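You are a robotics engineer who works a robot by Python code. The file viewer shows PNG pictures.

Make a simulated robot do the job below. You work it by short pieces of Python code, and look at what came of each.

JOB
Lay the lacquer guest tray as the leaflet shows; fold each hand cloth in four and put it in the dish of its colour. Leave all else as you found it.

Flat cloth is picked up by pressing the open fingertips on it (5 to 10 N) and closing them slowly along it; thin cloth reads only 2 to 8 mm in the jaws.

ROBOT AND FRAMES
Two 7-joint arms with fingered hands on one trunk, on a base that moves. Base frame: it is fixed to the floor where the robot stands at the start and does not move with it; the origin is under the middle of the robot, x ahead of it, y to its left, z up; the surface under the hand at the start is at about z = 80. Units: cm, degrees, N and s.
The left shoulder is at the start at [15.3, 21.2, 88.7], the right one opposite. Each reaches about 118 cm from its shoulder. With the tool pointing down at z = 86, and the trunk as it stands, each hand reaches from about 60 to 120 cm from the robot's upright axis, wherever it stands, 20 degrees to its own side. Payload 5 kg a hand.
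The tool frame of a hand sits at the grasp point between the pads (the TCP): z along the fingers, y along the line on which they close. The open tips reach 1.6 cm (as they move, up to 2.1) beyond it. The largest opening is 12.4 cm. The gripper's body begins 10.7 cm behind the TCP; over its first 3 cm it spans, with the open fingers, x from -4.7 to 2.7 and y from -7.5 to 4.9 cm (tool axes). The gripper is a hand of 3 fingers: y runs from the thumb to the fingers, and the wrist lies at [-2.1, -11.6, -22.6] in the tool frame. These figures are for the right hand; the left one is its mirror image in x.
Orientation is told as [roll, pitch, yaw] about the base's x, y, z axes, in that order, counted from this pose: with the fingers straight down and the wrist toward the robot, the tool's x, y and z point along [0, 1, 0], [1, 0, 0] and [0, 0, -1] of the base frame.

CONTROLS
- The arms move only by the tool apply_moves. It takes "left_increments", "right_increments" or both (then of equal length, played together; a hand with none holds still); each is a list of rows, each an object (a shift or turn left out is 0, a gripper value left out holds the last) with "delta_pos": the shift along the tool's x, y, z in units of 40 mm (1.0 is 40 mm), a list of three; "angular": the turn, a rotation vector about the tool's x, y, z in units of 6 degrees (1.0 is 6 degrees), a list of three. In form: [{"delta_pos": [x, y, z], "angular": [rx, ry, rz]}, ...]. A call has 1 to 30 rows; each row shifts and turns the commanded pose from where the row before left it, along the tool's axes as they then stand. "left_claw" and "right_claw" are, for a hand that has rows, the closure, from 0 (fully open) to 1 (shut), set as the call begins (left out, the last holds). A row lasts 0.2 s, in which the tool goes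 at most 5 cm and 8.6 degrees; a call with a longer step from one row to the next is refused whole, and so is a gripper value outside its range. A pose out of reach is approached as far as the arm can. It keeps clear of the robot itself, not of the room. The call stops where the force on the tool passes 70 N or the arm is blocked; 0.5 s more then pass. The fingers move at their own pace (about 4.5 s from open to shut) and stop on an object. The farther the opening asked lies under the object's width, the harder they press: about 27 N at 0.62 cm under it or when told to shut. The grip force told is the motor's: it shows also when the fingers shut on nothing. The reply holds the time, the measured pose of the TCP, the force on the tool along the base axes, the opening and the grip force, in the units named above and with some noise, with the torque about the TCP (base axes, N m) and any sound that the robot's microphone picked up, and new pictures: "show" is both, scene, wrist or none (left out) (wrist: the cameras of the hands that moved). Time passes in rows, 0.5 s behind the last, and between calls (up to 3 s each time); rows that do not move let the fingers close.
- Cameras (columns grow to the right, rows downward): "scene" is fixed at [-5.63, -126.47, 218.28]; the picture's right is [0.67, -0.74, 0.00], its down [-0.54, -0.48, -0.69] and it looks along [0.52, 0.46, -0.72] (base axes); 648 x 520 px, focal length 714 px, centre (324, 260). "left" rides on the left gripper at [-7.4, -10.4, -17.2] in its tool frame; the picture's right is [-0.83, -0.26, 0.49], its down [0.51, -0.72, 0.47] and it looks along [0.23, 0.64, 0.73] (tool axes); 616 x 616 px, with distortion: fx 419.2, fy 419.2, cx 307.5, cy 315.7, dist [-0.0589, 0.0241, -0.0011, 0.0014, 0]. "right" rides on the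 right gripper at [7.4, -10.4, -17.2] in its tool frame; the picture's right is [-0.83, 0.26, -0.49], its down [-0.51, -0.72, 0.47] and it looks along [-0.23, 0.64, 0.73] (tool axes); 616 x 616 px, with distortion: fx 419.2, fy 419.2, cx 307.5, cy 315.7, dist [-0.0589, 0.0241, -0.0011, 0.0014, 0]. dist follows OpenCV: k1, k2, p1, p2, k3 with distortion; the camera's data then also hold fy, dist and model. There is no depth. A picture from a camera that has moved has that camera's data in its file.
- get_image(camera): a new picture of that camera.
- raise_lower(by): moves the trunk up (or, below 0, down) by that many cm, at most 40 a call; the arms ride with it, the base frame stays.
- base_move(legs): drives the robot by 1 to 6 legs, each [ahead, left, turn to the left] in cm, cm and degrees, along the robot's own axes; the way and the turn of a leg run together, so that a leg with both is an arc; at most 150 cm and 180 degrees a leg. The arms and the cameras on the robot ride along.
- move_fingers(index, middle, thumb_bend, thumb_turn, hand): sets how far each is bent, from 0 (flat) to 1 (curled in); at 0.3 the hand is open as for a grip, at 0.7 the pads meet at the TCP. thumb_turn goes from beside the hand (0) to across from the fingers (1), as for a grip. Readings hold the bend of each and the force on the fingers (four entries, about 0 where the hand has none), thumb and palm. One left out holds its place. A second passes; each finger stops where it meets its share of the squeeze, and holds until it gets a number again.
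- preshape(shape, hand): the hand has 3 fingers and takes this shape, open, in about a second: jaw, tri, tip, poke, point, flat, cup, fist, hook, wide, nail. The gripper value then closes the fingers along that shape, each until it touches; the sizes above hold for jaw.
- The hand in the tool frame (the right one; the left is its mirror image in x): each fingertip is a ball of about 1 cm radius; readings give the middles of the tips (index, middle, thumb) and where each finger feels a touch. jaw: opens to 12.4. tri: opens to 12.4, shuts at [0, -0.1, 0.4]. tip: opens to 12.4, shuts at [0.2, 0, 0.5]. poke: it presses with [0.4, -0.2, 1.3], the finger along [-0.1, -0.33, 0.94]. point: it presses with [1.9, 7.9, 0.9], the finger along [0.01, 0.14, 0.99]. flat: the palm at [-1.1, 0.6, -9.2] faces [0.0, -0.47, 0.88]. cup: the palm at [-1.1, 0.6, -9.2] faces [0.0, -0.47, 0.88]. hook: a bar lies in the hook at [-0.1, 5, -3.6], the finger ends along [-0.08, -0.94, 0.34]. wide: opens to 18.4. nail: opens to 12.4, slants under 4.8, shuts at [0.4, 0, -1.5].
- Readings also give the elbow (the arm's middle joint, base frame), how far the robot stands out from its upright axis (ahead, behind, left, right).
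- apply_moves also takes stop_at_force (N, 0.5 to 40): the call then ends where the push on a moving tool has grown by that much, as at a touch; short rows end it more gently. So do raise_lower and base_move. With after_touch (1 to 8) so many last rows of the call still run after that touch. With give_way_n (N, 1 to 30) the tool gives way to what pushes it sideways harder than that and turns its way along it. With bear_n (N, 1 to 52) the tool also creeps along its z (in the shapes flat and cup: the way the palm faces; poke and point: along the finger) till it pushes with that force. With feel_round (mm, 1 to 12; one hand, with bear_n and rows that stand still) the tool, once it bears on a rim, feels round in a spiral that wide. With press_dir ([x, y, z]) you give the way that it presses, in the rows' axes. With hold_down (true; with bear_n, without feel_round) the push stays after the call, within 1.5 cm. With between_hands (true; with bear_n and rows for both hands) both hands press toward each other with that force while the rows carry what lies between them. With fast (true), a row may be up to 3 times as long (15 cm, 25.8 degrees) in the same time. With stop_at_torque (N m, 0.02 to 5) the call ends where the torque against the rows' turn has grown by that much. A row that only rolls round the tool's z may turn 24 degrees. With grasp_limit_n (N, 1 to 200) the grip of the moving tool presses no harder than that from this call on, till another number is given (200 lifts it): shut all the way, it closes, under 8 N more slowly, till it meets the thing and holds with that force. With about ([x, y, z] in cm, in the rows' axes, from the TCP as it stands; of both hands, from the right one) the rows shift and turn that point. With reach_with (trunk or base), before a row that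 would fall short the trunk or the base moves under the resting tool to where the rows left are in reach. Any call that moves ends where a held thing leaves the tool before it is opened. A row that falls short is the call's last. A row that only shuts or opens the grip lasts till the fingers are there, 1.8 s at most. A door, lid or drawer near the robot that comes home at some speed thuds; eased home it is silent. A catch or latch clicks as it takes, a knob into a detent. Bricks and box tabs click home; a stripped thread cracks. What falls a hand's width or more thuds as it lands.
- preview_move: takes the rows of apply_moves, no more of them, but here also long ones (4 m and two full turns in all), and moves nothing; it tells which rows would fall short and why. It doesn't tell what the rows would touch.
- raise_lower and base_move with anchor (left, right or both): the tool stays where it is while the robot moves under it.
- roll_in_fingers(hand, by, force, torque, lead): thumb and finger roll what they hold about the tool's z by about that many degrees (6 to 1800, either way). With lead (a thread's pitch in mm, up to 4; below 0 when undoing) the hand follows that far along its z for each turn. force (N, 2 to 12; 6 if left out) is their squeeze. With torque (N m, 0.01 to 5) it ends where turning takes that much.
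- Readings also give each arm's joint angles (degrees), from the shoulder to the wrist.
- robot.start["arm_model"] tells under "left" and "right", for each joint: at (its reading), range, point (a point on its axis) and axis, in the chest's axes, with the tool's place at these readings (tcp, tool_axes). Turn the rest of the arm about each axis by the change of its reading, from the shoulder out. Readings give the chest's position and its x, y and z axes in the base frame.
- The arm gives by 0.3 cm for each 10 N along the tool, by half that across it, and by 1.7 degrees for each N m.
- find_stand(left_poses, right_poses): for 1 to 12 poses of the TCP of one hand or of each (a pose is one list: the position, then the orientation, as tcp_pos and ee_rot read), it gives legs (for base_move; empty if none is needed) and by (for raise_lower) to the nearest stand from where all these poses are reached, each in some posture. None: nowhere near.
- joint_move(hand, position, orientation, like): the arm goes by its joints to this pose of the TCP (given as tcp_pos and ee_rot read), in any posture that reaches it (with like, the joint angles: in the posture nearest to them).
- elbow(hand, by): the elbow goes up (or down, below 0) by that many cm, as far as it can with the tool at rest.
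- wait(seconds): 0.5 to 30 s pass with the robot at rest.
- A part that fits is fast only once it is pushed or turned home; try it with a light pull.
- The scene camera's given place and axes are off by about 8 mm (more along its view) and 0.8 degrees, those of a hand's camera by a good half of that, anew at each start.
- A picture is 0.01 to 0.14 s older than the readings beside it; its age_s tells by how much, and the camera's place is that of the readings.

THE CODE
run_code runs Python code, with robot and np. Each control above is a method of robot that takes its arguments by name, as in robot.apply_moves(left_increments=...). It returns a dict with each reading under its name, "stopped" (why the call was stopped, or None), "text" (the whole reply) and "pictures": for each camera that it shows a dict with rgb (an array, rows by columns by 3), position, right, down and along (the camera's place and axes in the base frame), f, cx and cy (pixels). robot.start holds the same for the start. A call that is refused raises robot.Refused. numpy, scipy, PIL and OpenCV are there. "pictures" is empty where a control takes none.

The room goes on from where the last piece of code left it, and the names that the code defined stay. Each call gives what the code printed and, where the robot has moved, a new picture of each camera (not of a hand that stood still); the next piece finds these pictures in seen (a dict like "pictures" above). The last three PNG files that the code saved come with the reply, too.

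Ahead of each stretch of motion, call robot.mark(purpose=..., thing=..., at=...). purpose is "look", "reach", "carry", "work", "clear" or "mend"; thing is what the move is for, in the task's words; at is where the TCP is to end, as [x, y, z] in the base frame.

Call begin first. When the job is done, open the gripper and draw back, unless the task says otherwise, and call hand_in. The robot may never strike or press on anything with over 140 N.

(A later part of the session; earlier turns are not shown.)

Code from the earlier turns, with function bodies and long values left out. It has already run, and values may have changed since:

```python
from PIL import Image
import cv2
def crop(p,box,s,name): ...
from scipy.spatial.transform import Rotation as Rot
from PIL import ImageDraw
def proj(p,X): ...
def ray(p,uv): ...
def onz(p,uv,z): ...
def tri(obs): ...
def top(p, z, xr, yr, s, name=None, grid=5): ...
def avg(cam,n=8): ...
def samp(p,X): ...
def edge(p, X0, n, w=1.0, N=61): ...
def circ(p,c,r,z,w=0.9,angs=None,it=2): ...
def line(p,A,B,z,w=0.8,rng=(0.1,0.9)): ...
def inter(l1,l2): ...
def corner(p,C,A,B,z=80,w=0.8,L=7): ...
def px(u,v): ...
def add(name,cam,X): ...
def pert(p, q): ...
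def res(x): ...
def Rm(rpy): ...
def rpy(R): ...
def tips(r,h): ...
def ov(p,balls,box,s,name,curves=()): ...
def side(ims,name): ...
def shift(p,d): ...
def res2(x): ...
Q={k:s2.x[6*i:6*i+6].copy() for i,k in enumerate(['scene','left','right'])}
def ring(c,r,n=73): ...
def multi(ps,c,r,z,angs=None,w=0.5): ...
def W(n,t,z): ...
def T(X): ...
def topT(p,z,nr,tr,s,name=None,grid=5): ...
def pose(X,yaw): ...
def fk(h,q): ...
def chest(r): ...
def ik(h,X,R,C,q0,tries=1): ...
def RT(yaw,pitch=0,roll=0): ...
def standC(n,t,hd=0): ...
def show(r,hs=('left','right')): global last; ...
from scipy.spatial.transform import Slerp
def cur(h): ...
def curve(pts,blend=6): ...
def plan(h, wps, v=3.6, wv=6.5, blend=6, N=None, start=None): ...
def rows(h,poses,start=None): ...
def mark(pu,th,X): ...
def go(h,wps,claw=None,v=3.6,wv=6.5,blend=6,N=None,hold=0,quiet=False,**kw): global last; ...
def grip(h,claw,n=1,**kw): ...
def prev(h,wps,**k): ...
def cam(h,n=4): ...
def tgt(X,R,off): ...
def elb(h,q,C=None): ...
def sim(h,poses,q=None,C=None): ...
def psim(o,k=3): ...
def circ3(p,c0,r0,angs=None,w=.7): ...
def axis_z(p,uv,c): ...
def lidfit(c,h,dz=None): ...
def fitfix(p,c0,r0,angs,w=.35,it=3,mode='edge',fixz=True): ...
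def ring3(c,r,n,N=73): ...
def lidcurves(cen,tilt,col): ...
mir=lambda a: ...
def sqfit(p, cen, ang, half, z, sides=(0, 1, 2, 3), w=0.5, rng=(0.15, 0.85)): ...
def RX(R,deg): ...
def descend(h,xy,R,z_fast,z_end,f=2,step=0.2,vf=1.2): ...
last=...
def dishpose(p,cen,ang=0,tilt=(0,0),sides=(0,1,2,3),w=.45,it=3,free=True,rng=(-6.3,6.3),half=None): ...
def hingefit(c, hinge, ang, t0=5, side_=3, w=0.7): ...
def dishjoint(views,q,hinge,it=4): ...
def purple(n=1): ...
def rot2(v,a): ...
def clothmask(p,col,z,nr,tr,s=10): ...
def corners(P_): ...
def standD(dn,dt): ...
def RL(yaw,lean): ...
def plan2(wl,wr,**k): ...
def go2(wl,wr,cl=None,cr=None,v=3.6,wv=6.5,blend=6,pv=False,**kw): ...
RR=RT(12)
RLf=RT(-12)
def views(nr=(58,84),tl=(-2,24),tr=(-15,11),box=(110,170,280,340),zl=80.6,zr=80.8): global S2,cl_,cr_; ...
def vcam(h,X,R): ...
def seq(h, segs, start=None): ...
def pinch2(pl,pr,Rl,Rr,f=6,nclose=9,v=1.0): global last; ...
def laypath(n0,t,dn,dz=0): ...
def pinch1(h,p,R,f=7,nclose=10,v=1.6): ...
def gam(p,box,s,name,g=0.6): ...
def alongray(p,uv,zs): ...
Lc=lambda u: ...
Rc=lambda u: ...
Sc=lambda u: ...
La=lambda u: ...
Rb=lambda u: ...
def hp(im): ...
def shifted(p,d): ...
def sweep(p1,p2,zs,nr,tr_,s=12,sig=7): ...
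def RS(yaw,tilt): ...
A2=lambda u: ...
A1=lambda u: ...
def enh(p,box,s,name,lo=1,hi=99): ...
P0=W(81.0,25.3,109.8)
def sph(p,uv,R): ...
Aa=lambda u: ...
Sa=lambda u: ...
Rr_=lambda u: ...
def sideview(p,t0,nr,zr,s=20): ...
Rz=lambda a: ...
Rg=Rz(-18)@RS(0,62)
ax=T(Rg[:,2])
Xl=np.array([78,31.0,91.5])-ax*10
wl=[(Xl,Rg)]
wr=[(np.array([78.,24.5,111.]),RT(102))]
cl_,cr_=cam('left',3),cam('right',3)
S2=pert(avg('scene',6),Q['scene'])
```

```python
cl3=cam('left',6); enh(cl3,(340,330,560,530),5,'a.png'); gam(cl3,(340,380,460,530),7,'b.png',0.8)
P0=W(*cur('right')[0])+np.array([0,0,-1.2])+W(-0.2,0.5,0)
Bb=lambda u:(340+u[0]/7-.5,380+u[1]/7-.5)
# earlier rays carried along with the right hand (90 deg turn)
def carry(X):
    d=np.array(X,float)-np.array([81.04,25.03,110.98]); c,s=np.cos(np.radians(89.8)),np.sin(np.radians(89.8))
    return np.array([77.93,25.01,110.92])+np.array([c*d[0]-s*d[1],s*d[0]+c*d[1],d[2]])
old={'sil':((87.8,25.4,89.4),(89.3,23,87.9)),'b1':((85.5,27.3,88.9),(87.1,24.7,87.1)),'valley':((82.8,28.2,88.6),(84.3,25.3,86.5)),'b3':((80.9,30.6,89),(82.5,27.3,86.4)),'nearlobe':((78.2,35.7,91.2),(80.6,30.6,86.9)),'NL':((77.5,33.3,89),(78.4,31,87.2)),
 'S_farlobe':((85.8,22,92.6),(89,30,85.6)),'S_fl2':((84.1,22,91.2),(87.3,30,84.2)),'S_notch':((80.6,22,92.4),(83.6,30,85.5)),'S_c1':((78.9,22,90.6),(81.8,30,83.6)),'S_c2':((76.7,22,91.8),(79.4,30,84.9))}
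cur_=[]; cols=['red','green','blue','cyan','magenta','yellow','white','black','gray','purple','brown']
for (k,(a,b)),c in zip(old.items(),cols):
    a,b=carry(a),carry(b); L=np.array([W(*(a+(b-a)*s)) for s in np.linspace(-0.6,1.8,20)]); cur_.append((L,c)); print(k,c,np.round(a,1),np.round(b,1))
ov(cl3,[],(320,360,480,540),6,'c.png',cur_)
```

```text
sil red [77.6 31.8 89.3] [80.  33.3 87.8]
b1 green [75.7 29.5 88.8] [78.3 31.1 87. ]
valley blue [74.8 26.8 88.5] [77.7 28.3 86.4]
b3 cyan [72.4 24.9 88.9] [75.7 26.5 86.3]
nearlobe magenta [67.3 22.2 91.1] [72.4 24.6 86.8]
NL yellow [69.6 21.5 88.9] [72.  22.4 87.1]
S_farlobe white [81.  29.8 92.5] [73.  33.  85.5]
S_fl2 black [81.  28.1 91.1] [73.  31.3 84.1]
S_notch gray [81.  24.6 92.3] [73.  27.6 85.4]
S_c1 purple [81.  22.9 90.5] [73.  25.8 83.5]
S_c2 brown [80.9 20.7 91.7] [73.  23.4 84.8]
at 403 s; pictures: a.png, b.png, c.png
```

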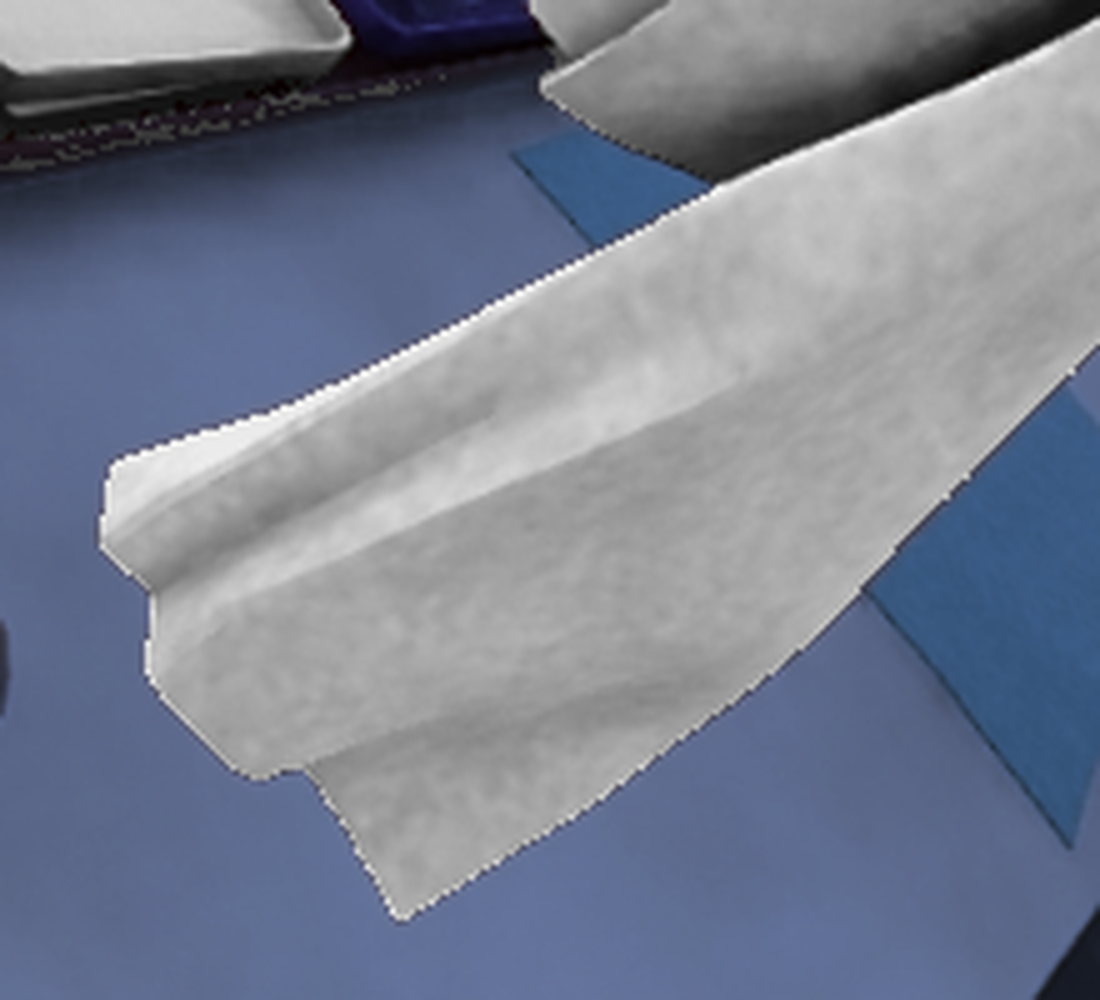

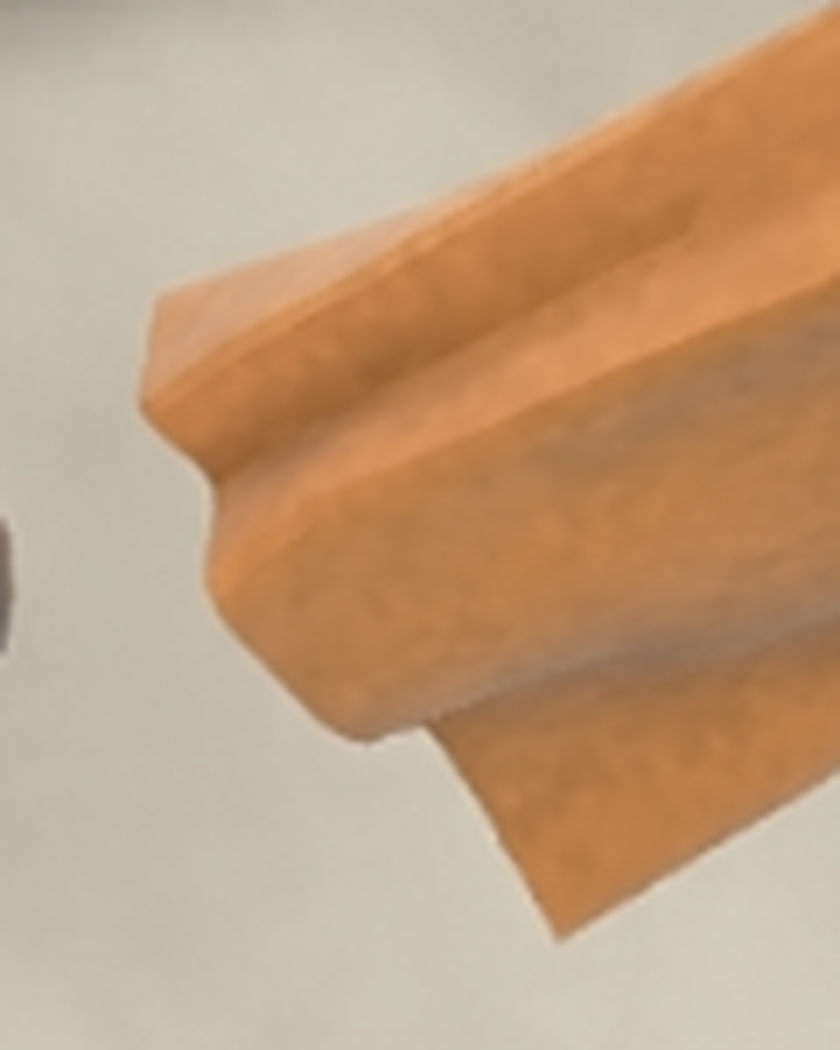

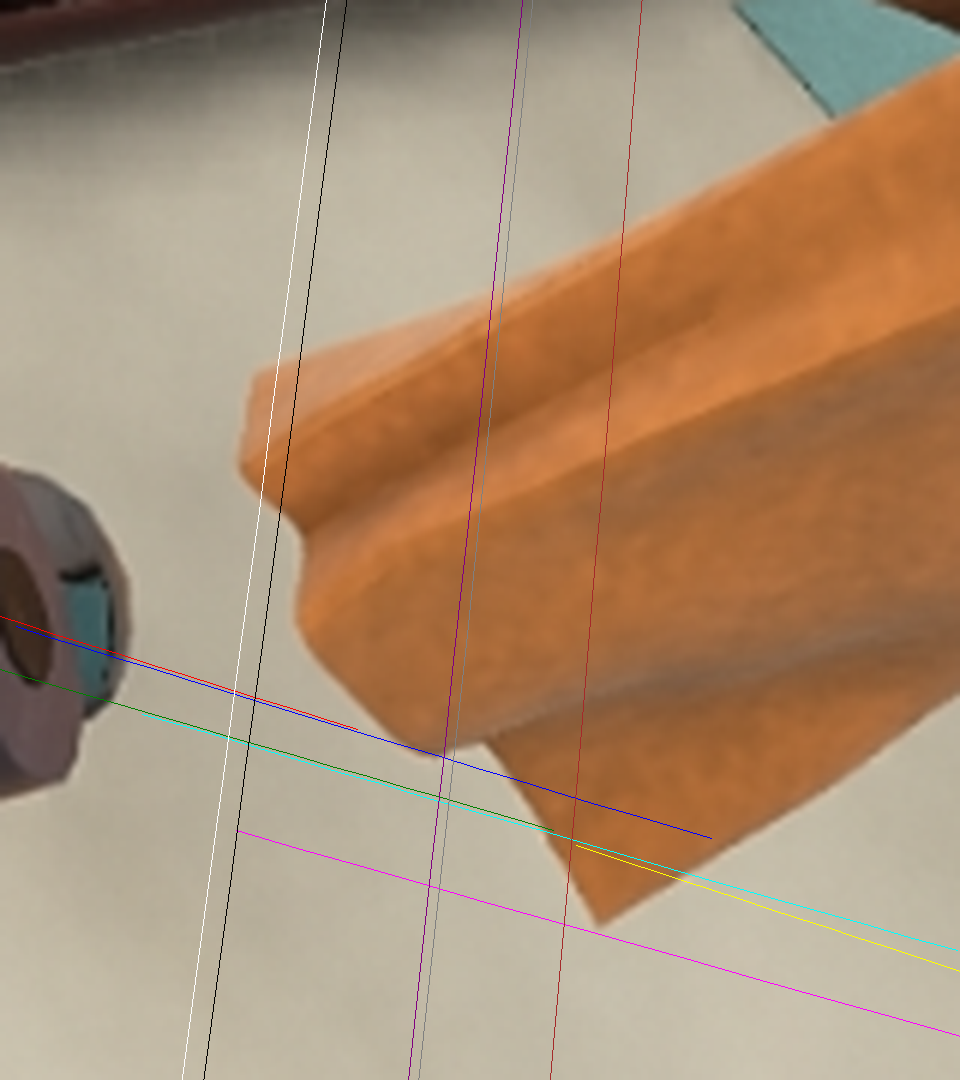

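```python
for k,u in dict(farside=(157,297),farridge=(140,402),valley=(212,485),nearridge=(208,588),nearside=(365,742),notch=(425,722),NL=(560,940)).items():
    print(k,[None if sph(cl3,Bb(u),R) is None else sph(cl3,Bb(u),R).tolist() for R in(21.3,22,22.7,24.5)])
print(T(P0),T(cl3['position']))
Aa5=lambda u:(340+u[0]/5-.5,330+u[1]/5-.5)
for k,u,Rs_ in (('valley_up',(490,415),(14,15,16,17)),('nearridge_up',(745,372),(10,11,12,13))):
    print(k,[None if sph(cl3,Aa5(u),R) is None else sph(cl3,Aa5(u),R).tolist() for R in Rs_])
```

```text
farside [[80.9, 27.0, 88.8], [81.1, 26.1, 88.0], [81.4, 25.2, 87.3], [81.9, 23.2, 85.6]]
farridge [[79.8, 28.4, 88.8], [80.1, 27.4, 88.0], [80.3, 26.5, 87.2], [80.7, 24.4, 85.4]]
valley [[78.7, 27.9, 88.7], [78.9, 27.0, 87.8], [79.0, 26.1, 87.1], [79.4, 24.0, 85.3]]
nearridge [[77.7, 29.1, 88.8], [77.9, 28.1, 88.0], [78.0, 27.2, 87.1], [78.3, 25.0, 85.2]]
nearside [[75.6, 28.3, 88.8], [75.6, 27.3, 87.9], [75.7, 26.4, 87.2], [75.8, 24.2, 85.3]]
notch [[75.5, 27.1, 88.7], [75.5, 26.2, 87.9], [75.6, 25.3, 87.1], [75.7, 23.1, 85.4]]
NL [[73.0, 27.9, 89.2], [72.9, 26.9, 88.3], [72.9, 25.9, 87.6], [72.8, 23.7, 85.8]]
[ 77.73  24.96 109.72] [ 74.01  54.18 110.81]
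valley_up [[77.3, 29.8, 96.6], [77.7, 26.8, 94.8], [78.0, 24.9, 93.7], [78.2, 23.3, 92.8]]
nearridge_up [None, None, [76.2, 25.8, 97.9], [76.4, 23.7, 96.9]]
at 403 s; pictures: none, as the robot has not moved
```

```python
r=go('left',[(np.array([79.4,35.4,93.6]),Rg)],claw=0.38,v=1.2)
cl4=cam('left',5); gam(cl4,(320,380,440,530),7,'b.png',0.8)
print([np.round(T(x),1) for x in tips(last,'left')])
```

```text
t 404.2 stopped None
  left T [79.39 35.33 93.58] rot [-62.    0.  -17.9] F [0.3, 0.9, 0.2] tq [0.02, 0.02, -0.03] w 7.32 g 0.0 ff [0.1, 0.1, 0.0, 0.0, 0.0, 0.1] 
     q [111.3, 63.0, -63.6, 81.6, 138.0, -59.0, 8.1] elb [31.8  67.51 96.1 ]
  > left joints allow a turn about the tool's z of: [90.0, -130.0]
[array([83.8, 33.1, 94.1]), array([84.1, 34.2, 92. ]), array([74.6, 36.6, 93.3])]
at 404 s; pictures: scene, left, b.png
```

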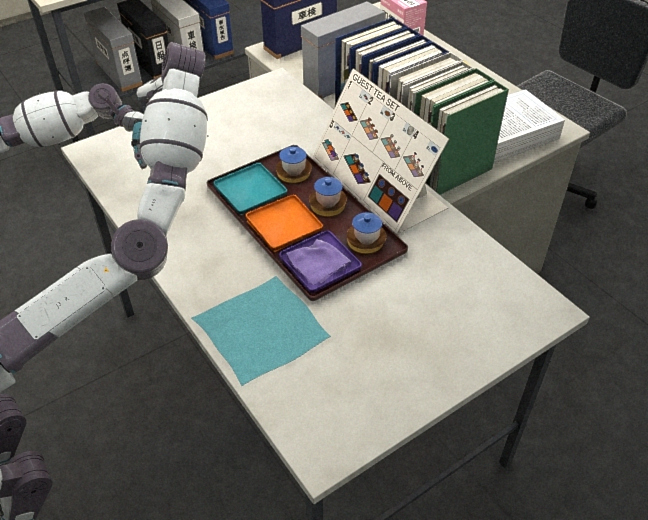

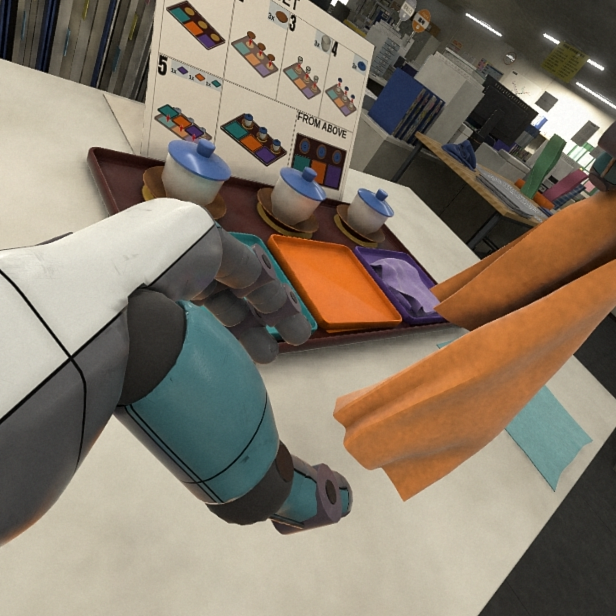

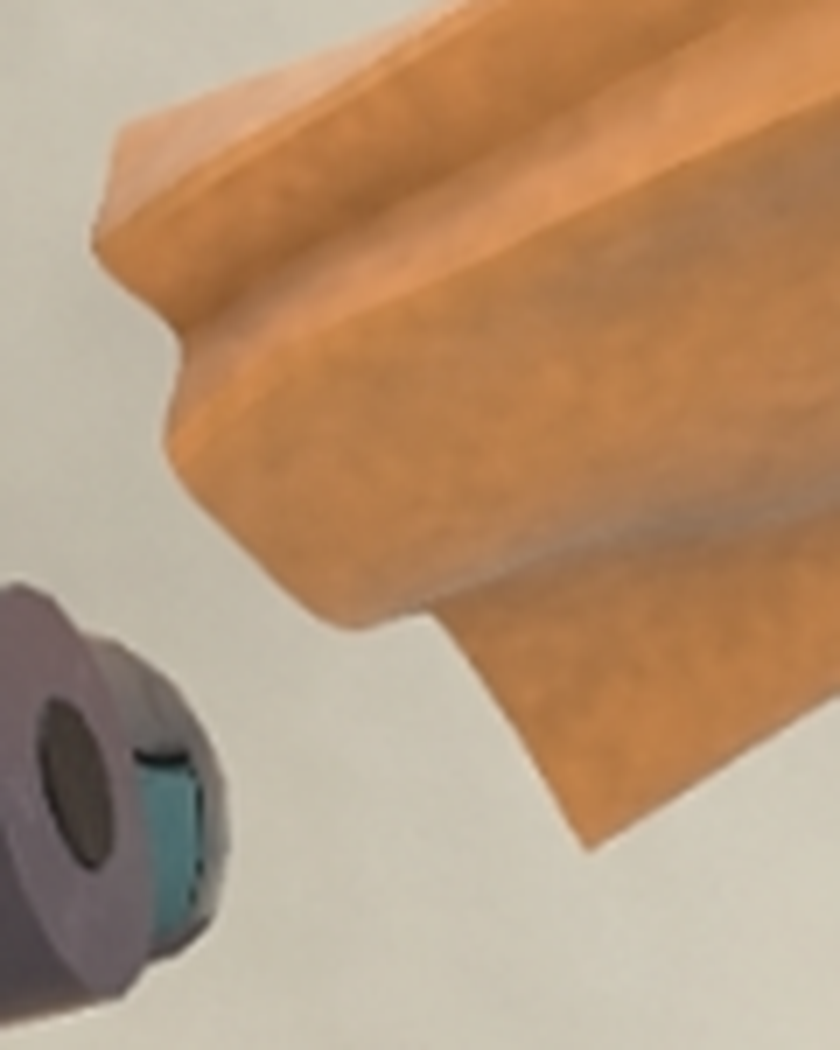

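```python
B4=lambda u:np.array([320+u[0]/7-.5,380+u[1]/7-.5])
PP={}
for k,(u,v) in dict(farside=((157,297),(117,127)),farridge=((140,402),(93,247)),valley=((212,485),(181,342)),nearridge=((208,588),(165,445)),nearside=((365,742),(355,629)),notch=((425,722),(430,610)),NL=((560,940),(589,851))).items():
    x=tri([(cl3,np.array(Bb(u))),(cl4,B4(v))]); PP[k]=x[0]; print(k,T(x[0]),np.round(x[1],2),'dist',round(np.linalg.norm(x[0]-P0),1),'tool',np.round(Rg.T@(x[0]-np.array(last['left_tcp_pos'])),1))
```

```text
farside [80.51 28.59 89.98] [0.04 0.04] dist 20.3 tool [0.3 3.2 7. ]
farridge [79.65 29.15 89.4 ] [0.06 0.06] dist 20.8 tool [1.  2.2 7.1]
valley [78.68 28.07 88.72] [0.04 0.04] dist 21.3 tool [0.9 1.6 8.6]
nearridge [77.6  29.86 89.44] [0.02 0.02] dist 20.9 tool [ 1. -0.  7.]
nearside [75.64 27.25 87.86] [0.02 0.02] dist 22.1 tool [ 0.9 -1.1 10.5]
notch [75.53 25.66 87.44] [0.02 0.02] dist 22.4 tool [ 0.5 -0.7 12.1]
NL [72.81 23.84 85.87] [0.03 0.03] dist 24.4 tool [ 0.7 -2.7 15.1]
at 404 s; pictures: none, as the robot has not moved
```

```python
p,_=cur('left'); Xg=p+T(Rg@np.array([-1.5,1.4,8.7])); print(Xg)
r=go('left',[(p+T(Rg@np.array([-1.3,1.3,3.5])),Rg),(Xg,Rg)],v=1.0,blend=2)
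cl5=cam('left',3); gam(cl5,(200,280,460,540),4,'b.png',0.8)
```

```text
[78.13 26.92 90.82]
t 407.1 stopped None
  left T [78.12 26.95 90.85] rot [-61.9   0.1 -17.8] F [0.5, 1.1, 0.3] tq [0.03, 0.03, -0.06] w 7.32 g 0.1 ff [0.0, 0.0, 0.0, 0.0, 0.1, 0.0] 
     q [110.3, 61.7, -66.8, 90.4, 134.4, -49.1, 12.9] elb [32.6  66.87 95.29]
  > left joints allow a turn about the tool's z of: [110.0, -140.0]
at 407 s; pictures: scene, left, b.png
```

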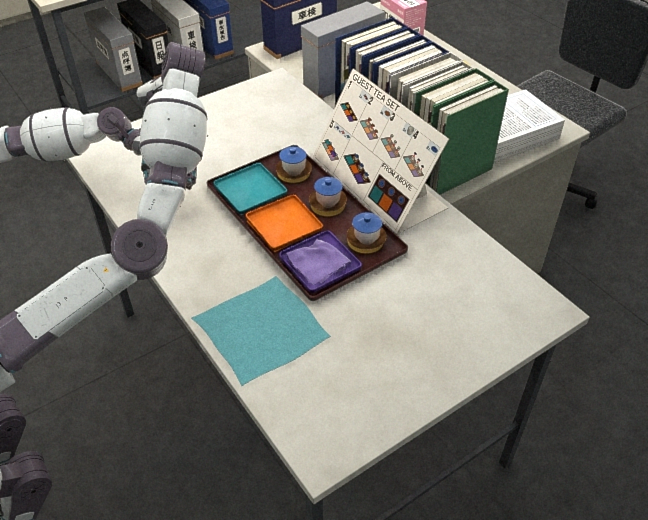

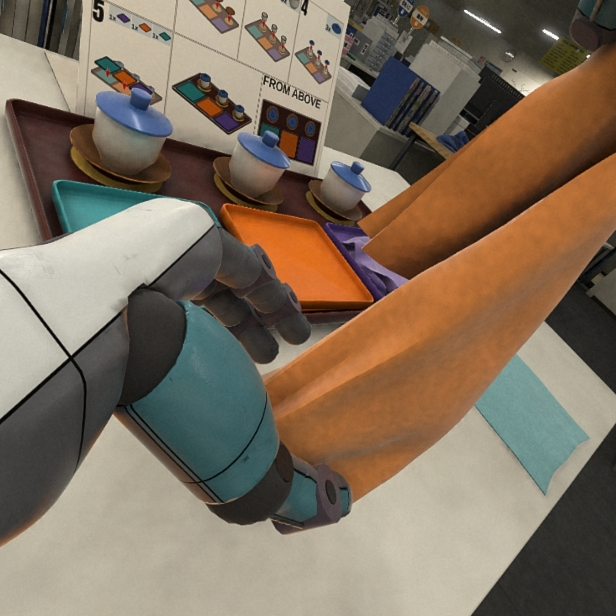

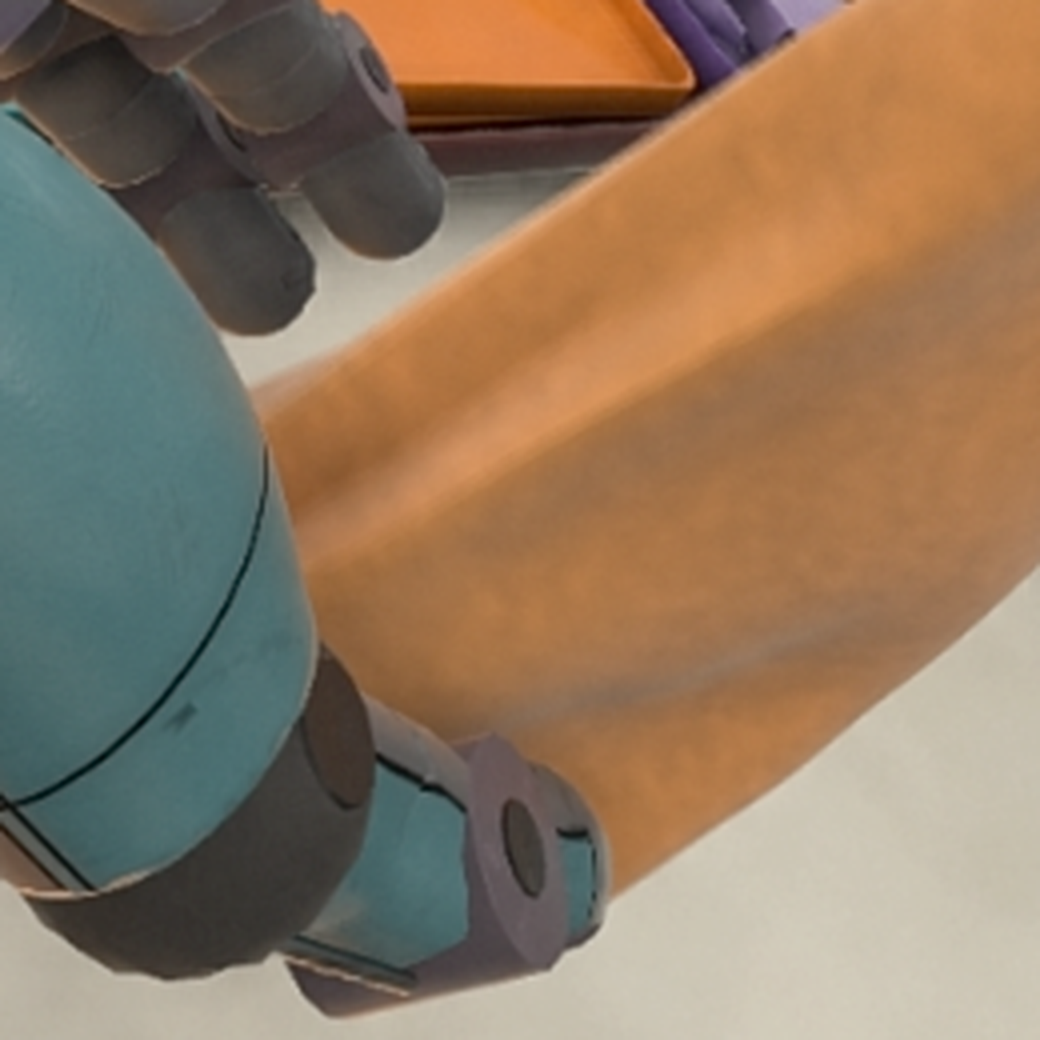

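```python
r=grip('left',1.0,14)
cl5=cam('left',3); gam(cl5,(220,260,520,560),3.5,'b.png',0.8)
```

```text
t 414.0 stopped None
  left T [78.11 26.95 90.84] rot [-61.9   0.1 -17.9] F [0.1, 1.0, 0.4] tq [0.02, 0.01, -0.03] w 0.0 g 27.0 ff [0.0, 0.0, 0.1, 0.1, 0.0, 0.1] 
     q [110.3, 61.6, -66.8, 90.4, 134.4, -49.1, 12.9] elb [32.6  66.87 95.29]
  > left joints allow a turn about the tool's z of: [110.0, -140.0]
at 414 s; pictures: scene, left, b.png
```

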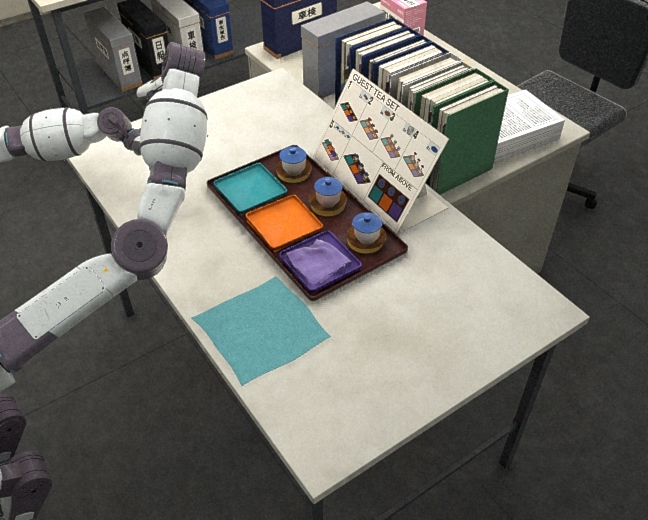

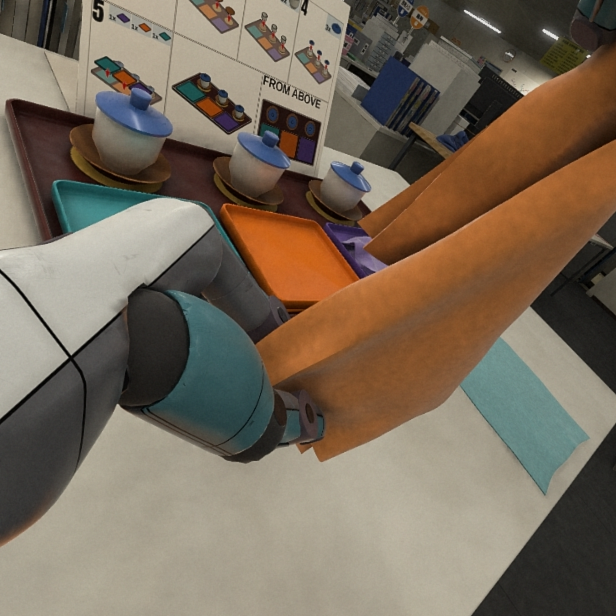

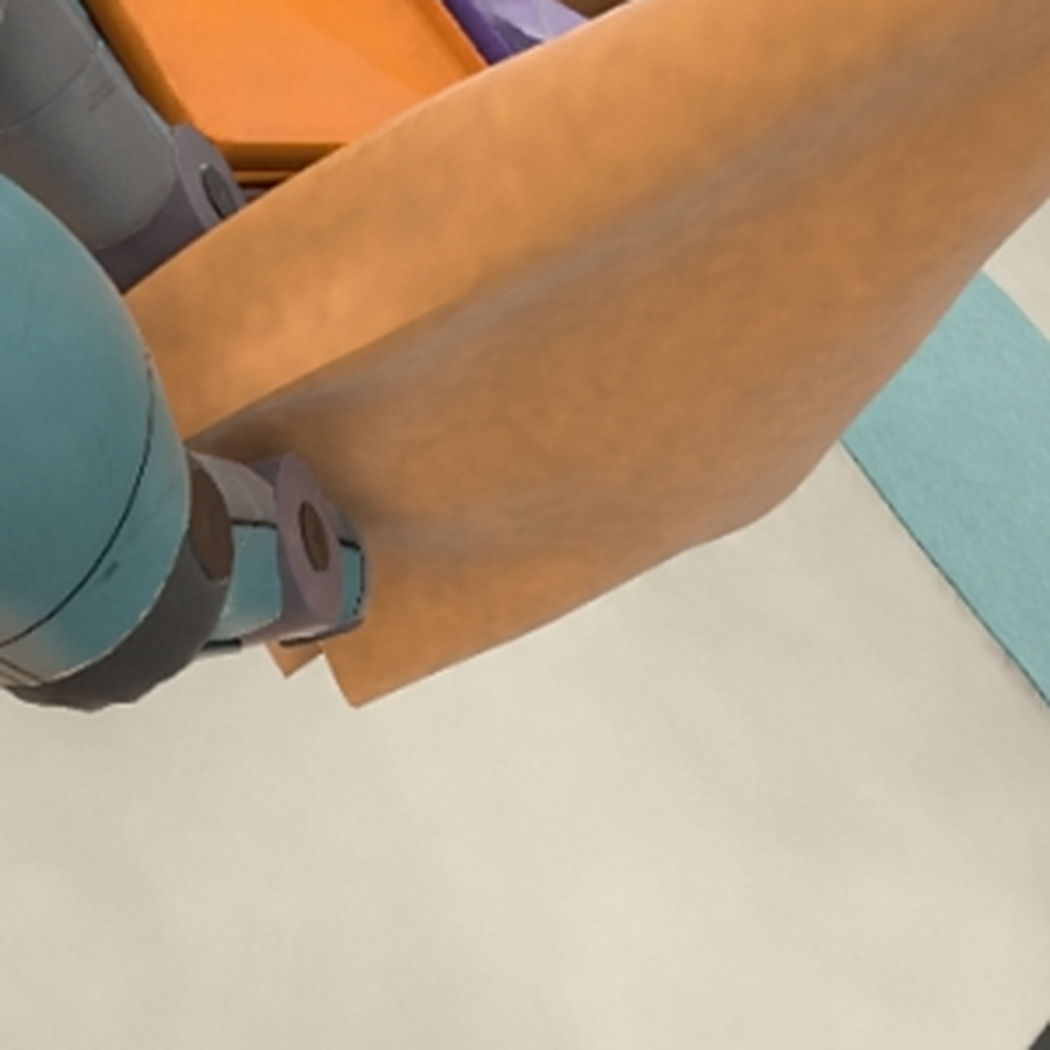

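```python
pl,Rl=cur('left'); pr,Rr=cur('right')
m0=(pl+pr)/2; m1=np.array([81.5,31.7,95.5]); d0=pl-pr; ph0=np.arctan2(d0[1],-d0[2])
N=24; w=np.minimum(1,np.minimum(np.arange(N)+.8,np.arange(N)[::-1]+.6)/3); f=np.cumsum(w)/w.sum()
sl=Slerp([0,1],Rot.from_matrix([Rl,RLf])); sr=Slerp([0,1],Rot.from_matrix([Rr,RR]))
PL=[];PR=[]
for s in f:
    ph=ph0+(np.pi/2-ph0)*s; D=20.25+(20.4-20.25)*s-1.0*np.sin(np.pi*s); m=m0+(m1-m0)*s+np.array([0,0,1.5*np.sin(np.pi*s)])
    d=np.array([d0[0]*(1-s)-0.2*s,D*np.sin(ph),-D*np.cos(ph)])
    PL.append((m+d/2,sl(s).as_matrix())); PR.append((m-d/2,sr(s).as_matrix()))
a,b=rows('left',PL),rows('right',PR); print(robot.preview_move(left_increments=a,right_increments=b)['text'].split('\n')[0]); print(PL[-1][0],PR[-1][0],min(p[0][2] for p in PL))
r=robot.apply_moves(left_increments=a,right_increments=b); show(r)
for i in range(8): robot.get_image(camera='scene')
cl_,cr_=cam('left',2),cam('right',2); S2=pert(avg('scene',4),Q['scene']); crop(S2,(100,110,250,260),7,'b.png')
side([Image.fromarray(cl_['rgb']),Image.fromarray(cr_['rgb'])],'a.png')
```

```text
every row is in reach
[81.4 41.9 95.5] [81.6 21.5 95.5] 90.87809771783834
t 422.7 stopped None
  left T [81.44 41.94 95.46] rot [  0.    0.3 -12.2] F [-0.1, -0.1, -0.3] tq [0.0, -0.03, 0.0] w 0.0 g 27.1 ff [0.1, 0.0, 0.0, 0.0, 0.1, 0.0] 
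     q [135.8, 61.9, -79.7, 94.4, 81.2, -71.4, 21.7] elb [ 33.31  66.87 105.8 ]
  right T [81.58 21.54 95.52] rot [-0.2  0.  12.1] F [0.4, -0.1, 0.3] tq [0.0, 0.08, 0.03] w 0.0 g 27.0 ff [0.0, 0.1, 0.1, 0.0, 0.1, 0.0] 
     q [132.5, 11.9, -74.9, 84.8, 59.7, -86.9, 57.6] elb [ 55.15 -22.49 105.91]
  > left joints allow a turn about the tool's z of: [120.0, -170.0]
  > right joints allow a turn about the tool's z of: [110.0, -130.0]
at 424 s; pictures: scene, right, left, b.png, a.png
```

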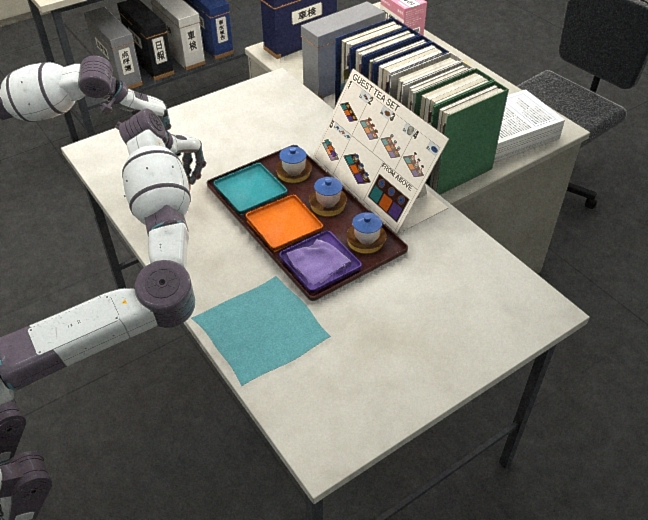

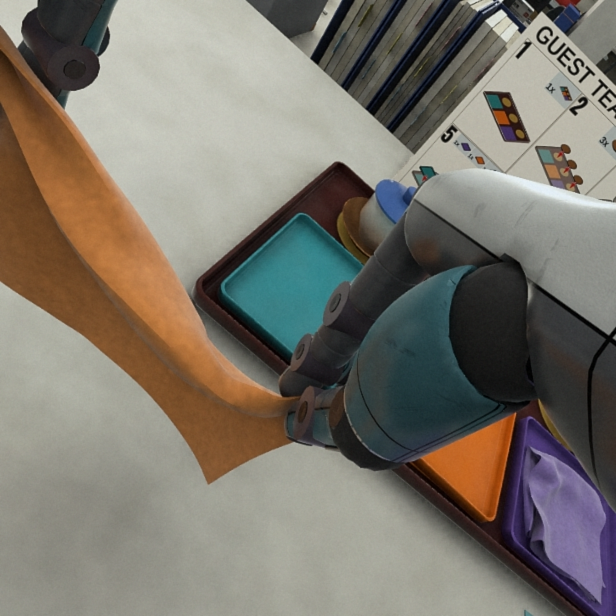

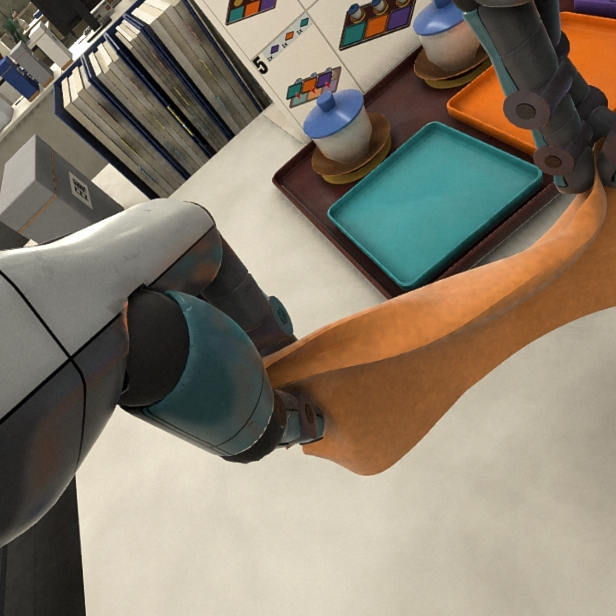

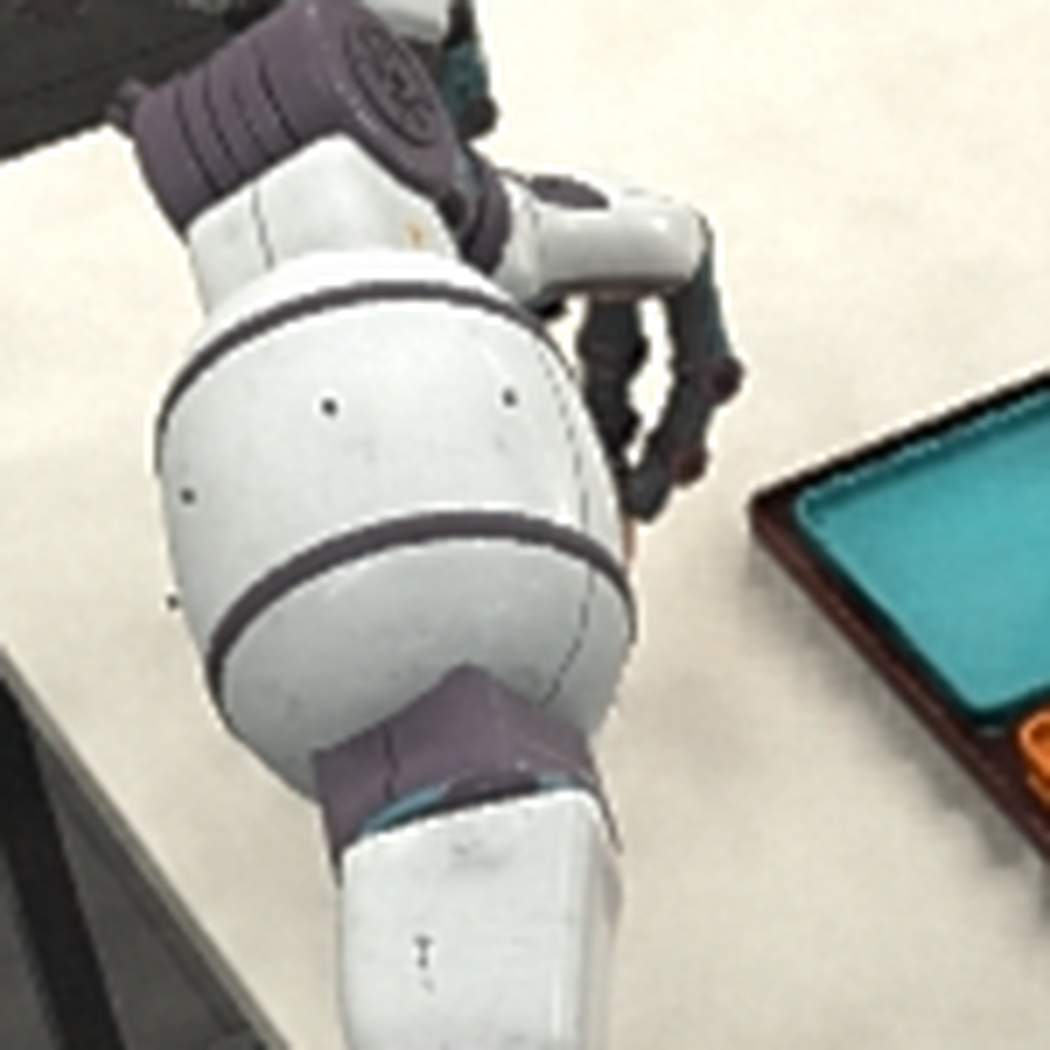

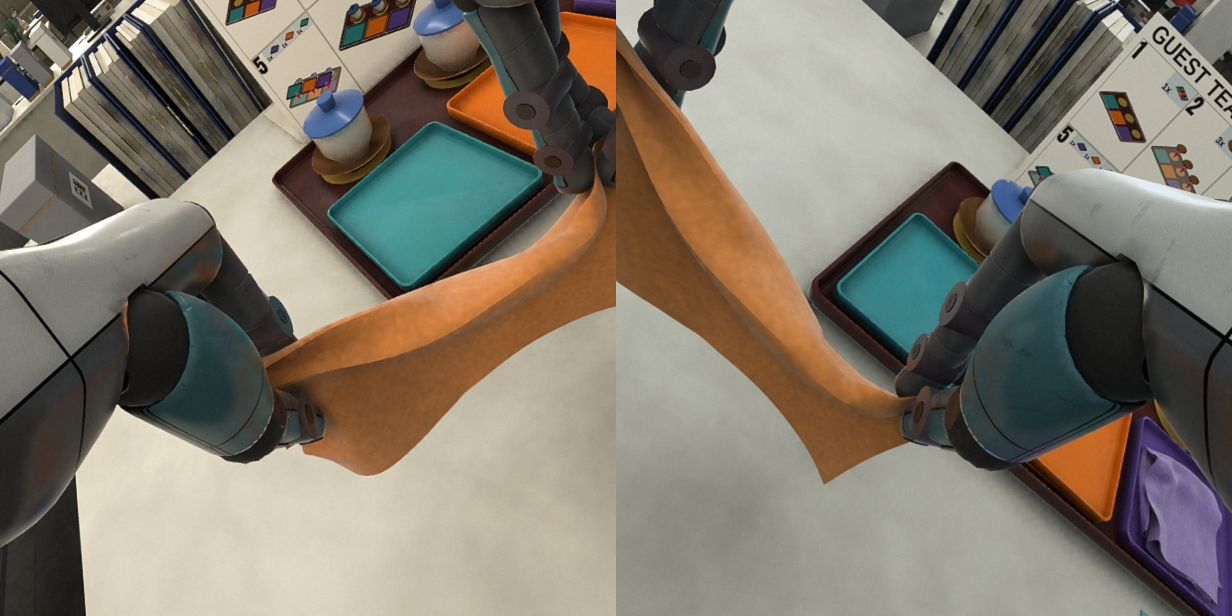

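```python
wl=[(np.array([n,42.4,z]),RL(-12,l)) for n,z,l in((82.0,89.8,2),(77.2,87.6,10),(73.3,84.9,17),(71.2,83.2,20))]
wr=[(np.array([n,21.3,z]),RL(12,l)) for n,z,l in((81.8,91.3,2),(76.5,88.8,7),(72.2,85.4,11),(69.8,83.2,12))]
mark('work','orange hand cloth (first fold, laying it down)',(70.5,31.8,83.2))
r=go2(wl,wr,v=1.2,blend=2,pv=True)
cl_,cr_=cam('left',2),cam('right',2)
side([Image.fromarray(topT(cl_,80.2,(60,88),(18,48),22,grid=2)),Image.fromarray(topT(cr_,80.5,(60,88),(16,46),22,grid=2))],'a.png')
```

```text
every row is in reach
t 428.1 stopped None
  left T [71.2  42.31 83.11] rot [  4.1 -19.3 -12.6] F [0.3, -0.2, 0.0] tq [0.02, 0.03, -0.02] w 0.0 g 27.1 ff [0.0, 0.0, 0.0, 0.1, 0.0, 0.0] 
     q [120.3, 82.3, -82.3, 123.6, 48.9, -45.1, 45.0] elb [ 17.81  73.24 101.1 ]
  right T [69.85 21.37 83.18] rot [ -2.1 -11.7  12.1] F [0.6, 0.1, 0.1] tq [-0.01, 0.11, 0.0] w 0.0 g 27.0 ff [0.0, 0.0, 0.1, 0.1, 0.0, 0.0] 
     q [125.1, 18.0, -84.6, 112.7, 39.4, -89.3, 79.7] elb [ 54.39 -27.36  99.1 ]
  > left joints allow a turn about the tool's z of: [210.0, -130.0]
  > right joints allow a turn about the tool's z of: [90.0, -240.0]
at 428 s; pictures: scene, right, left, a.png
```

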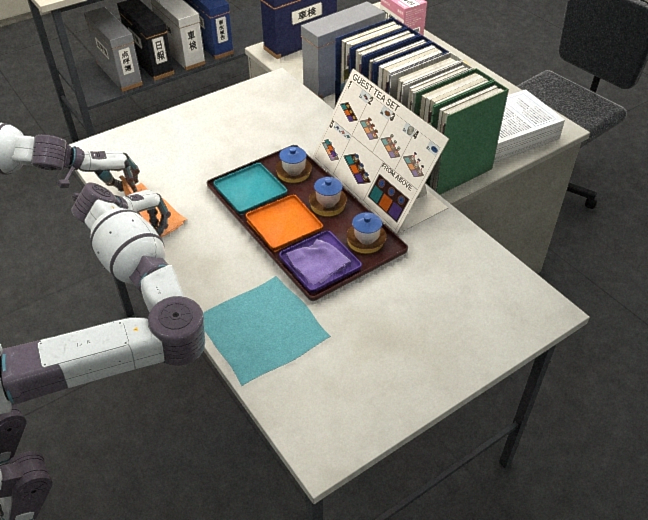

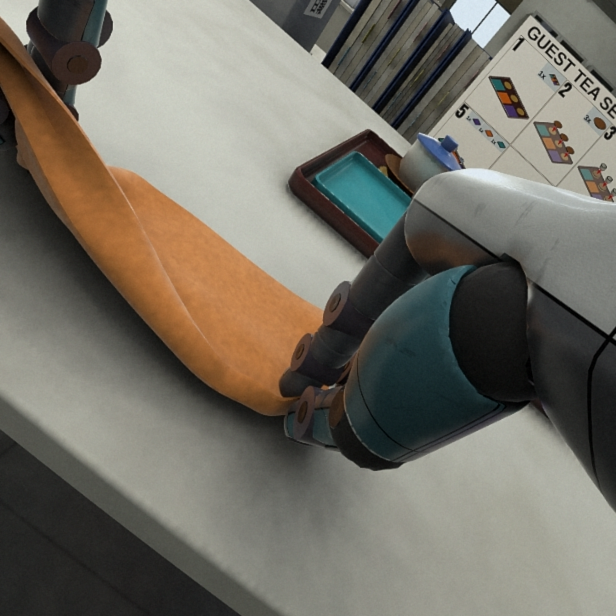

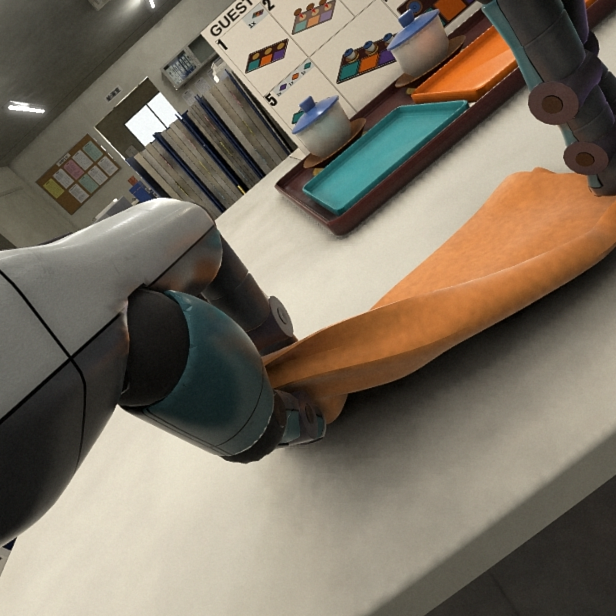

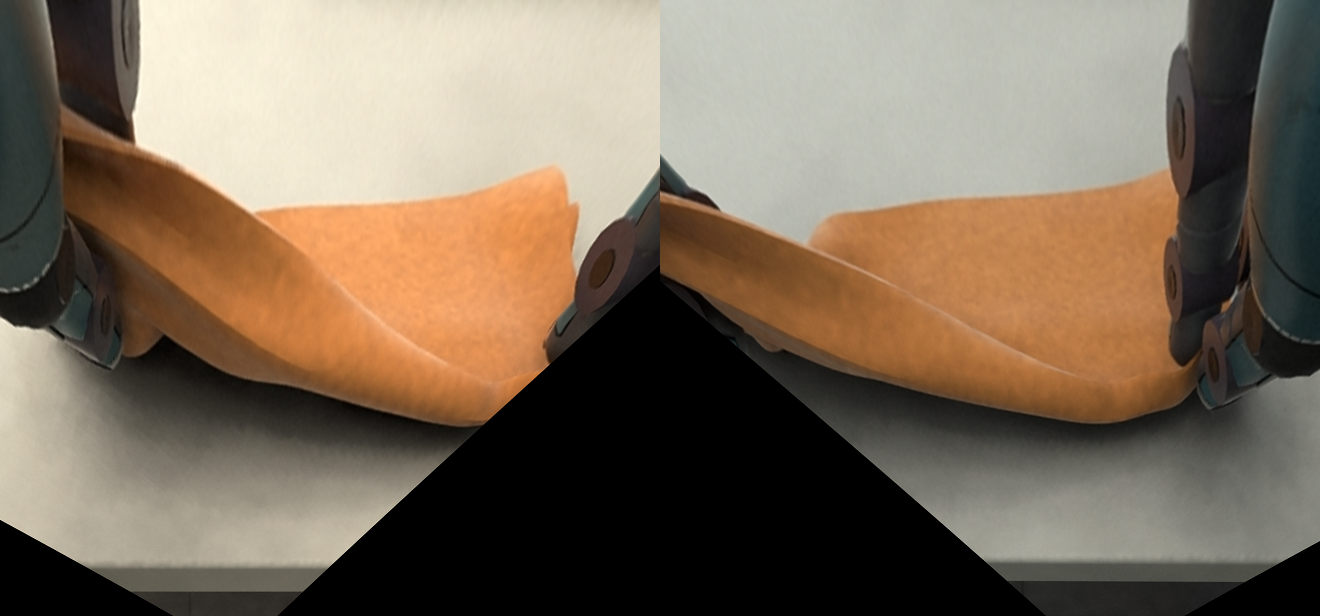

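```python
cl_,cr_=cam('left',6),cam('right',6); S2=pert(avg('scene',8),Q['scene'])
gam(cl_,(470,140,616,260),7,'a.png',1.0); gam(cr_,(0,60,200,300),4.5,'b.png',0.8); crop(S2,(115,165,205,250),11,'c.png')
```

```text
at 428 s; pictures: a.png, b.png, c.png
```

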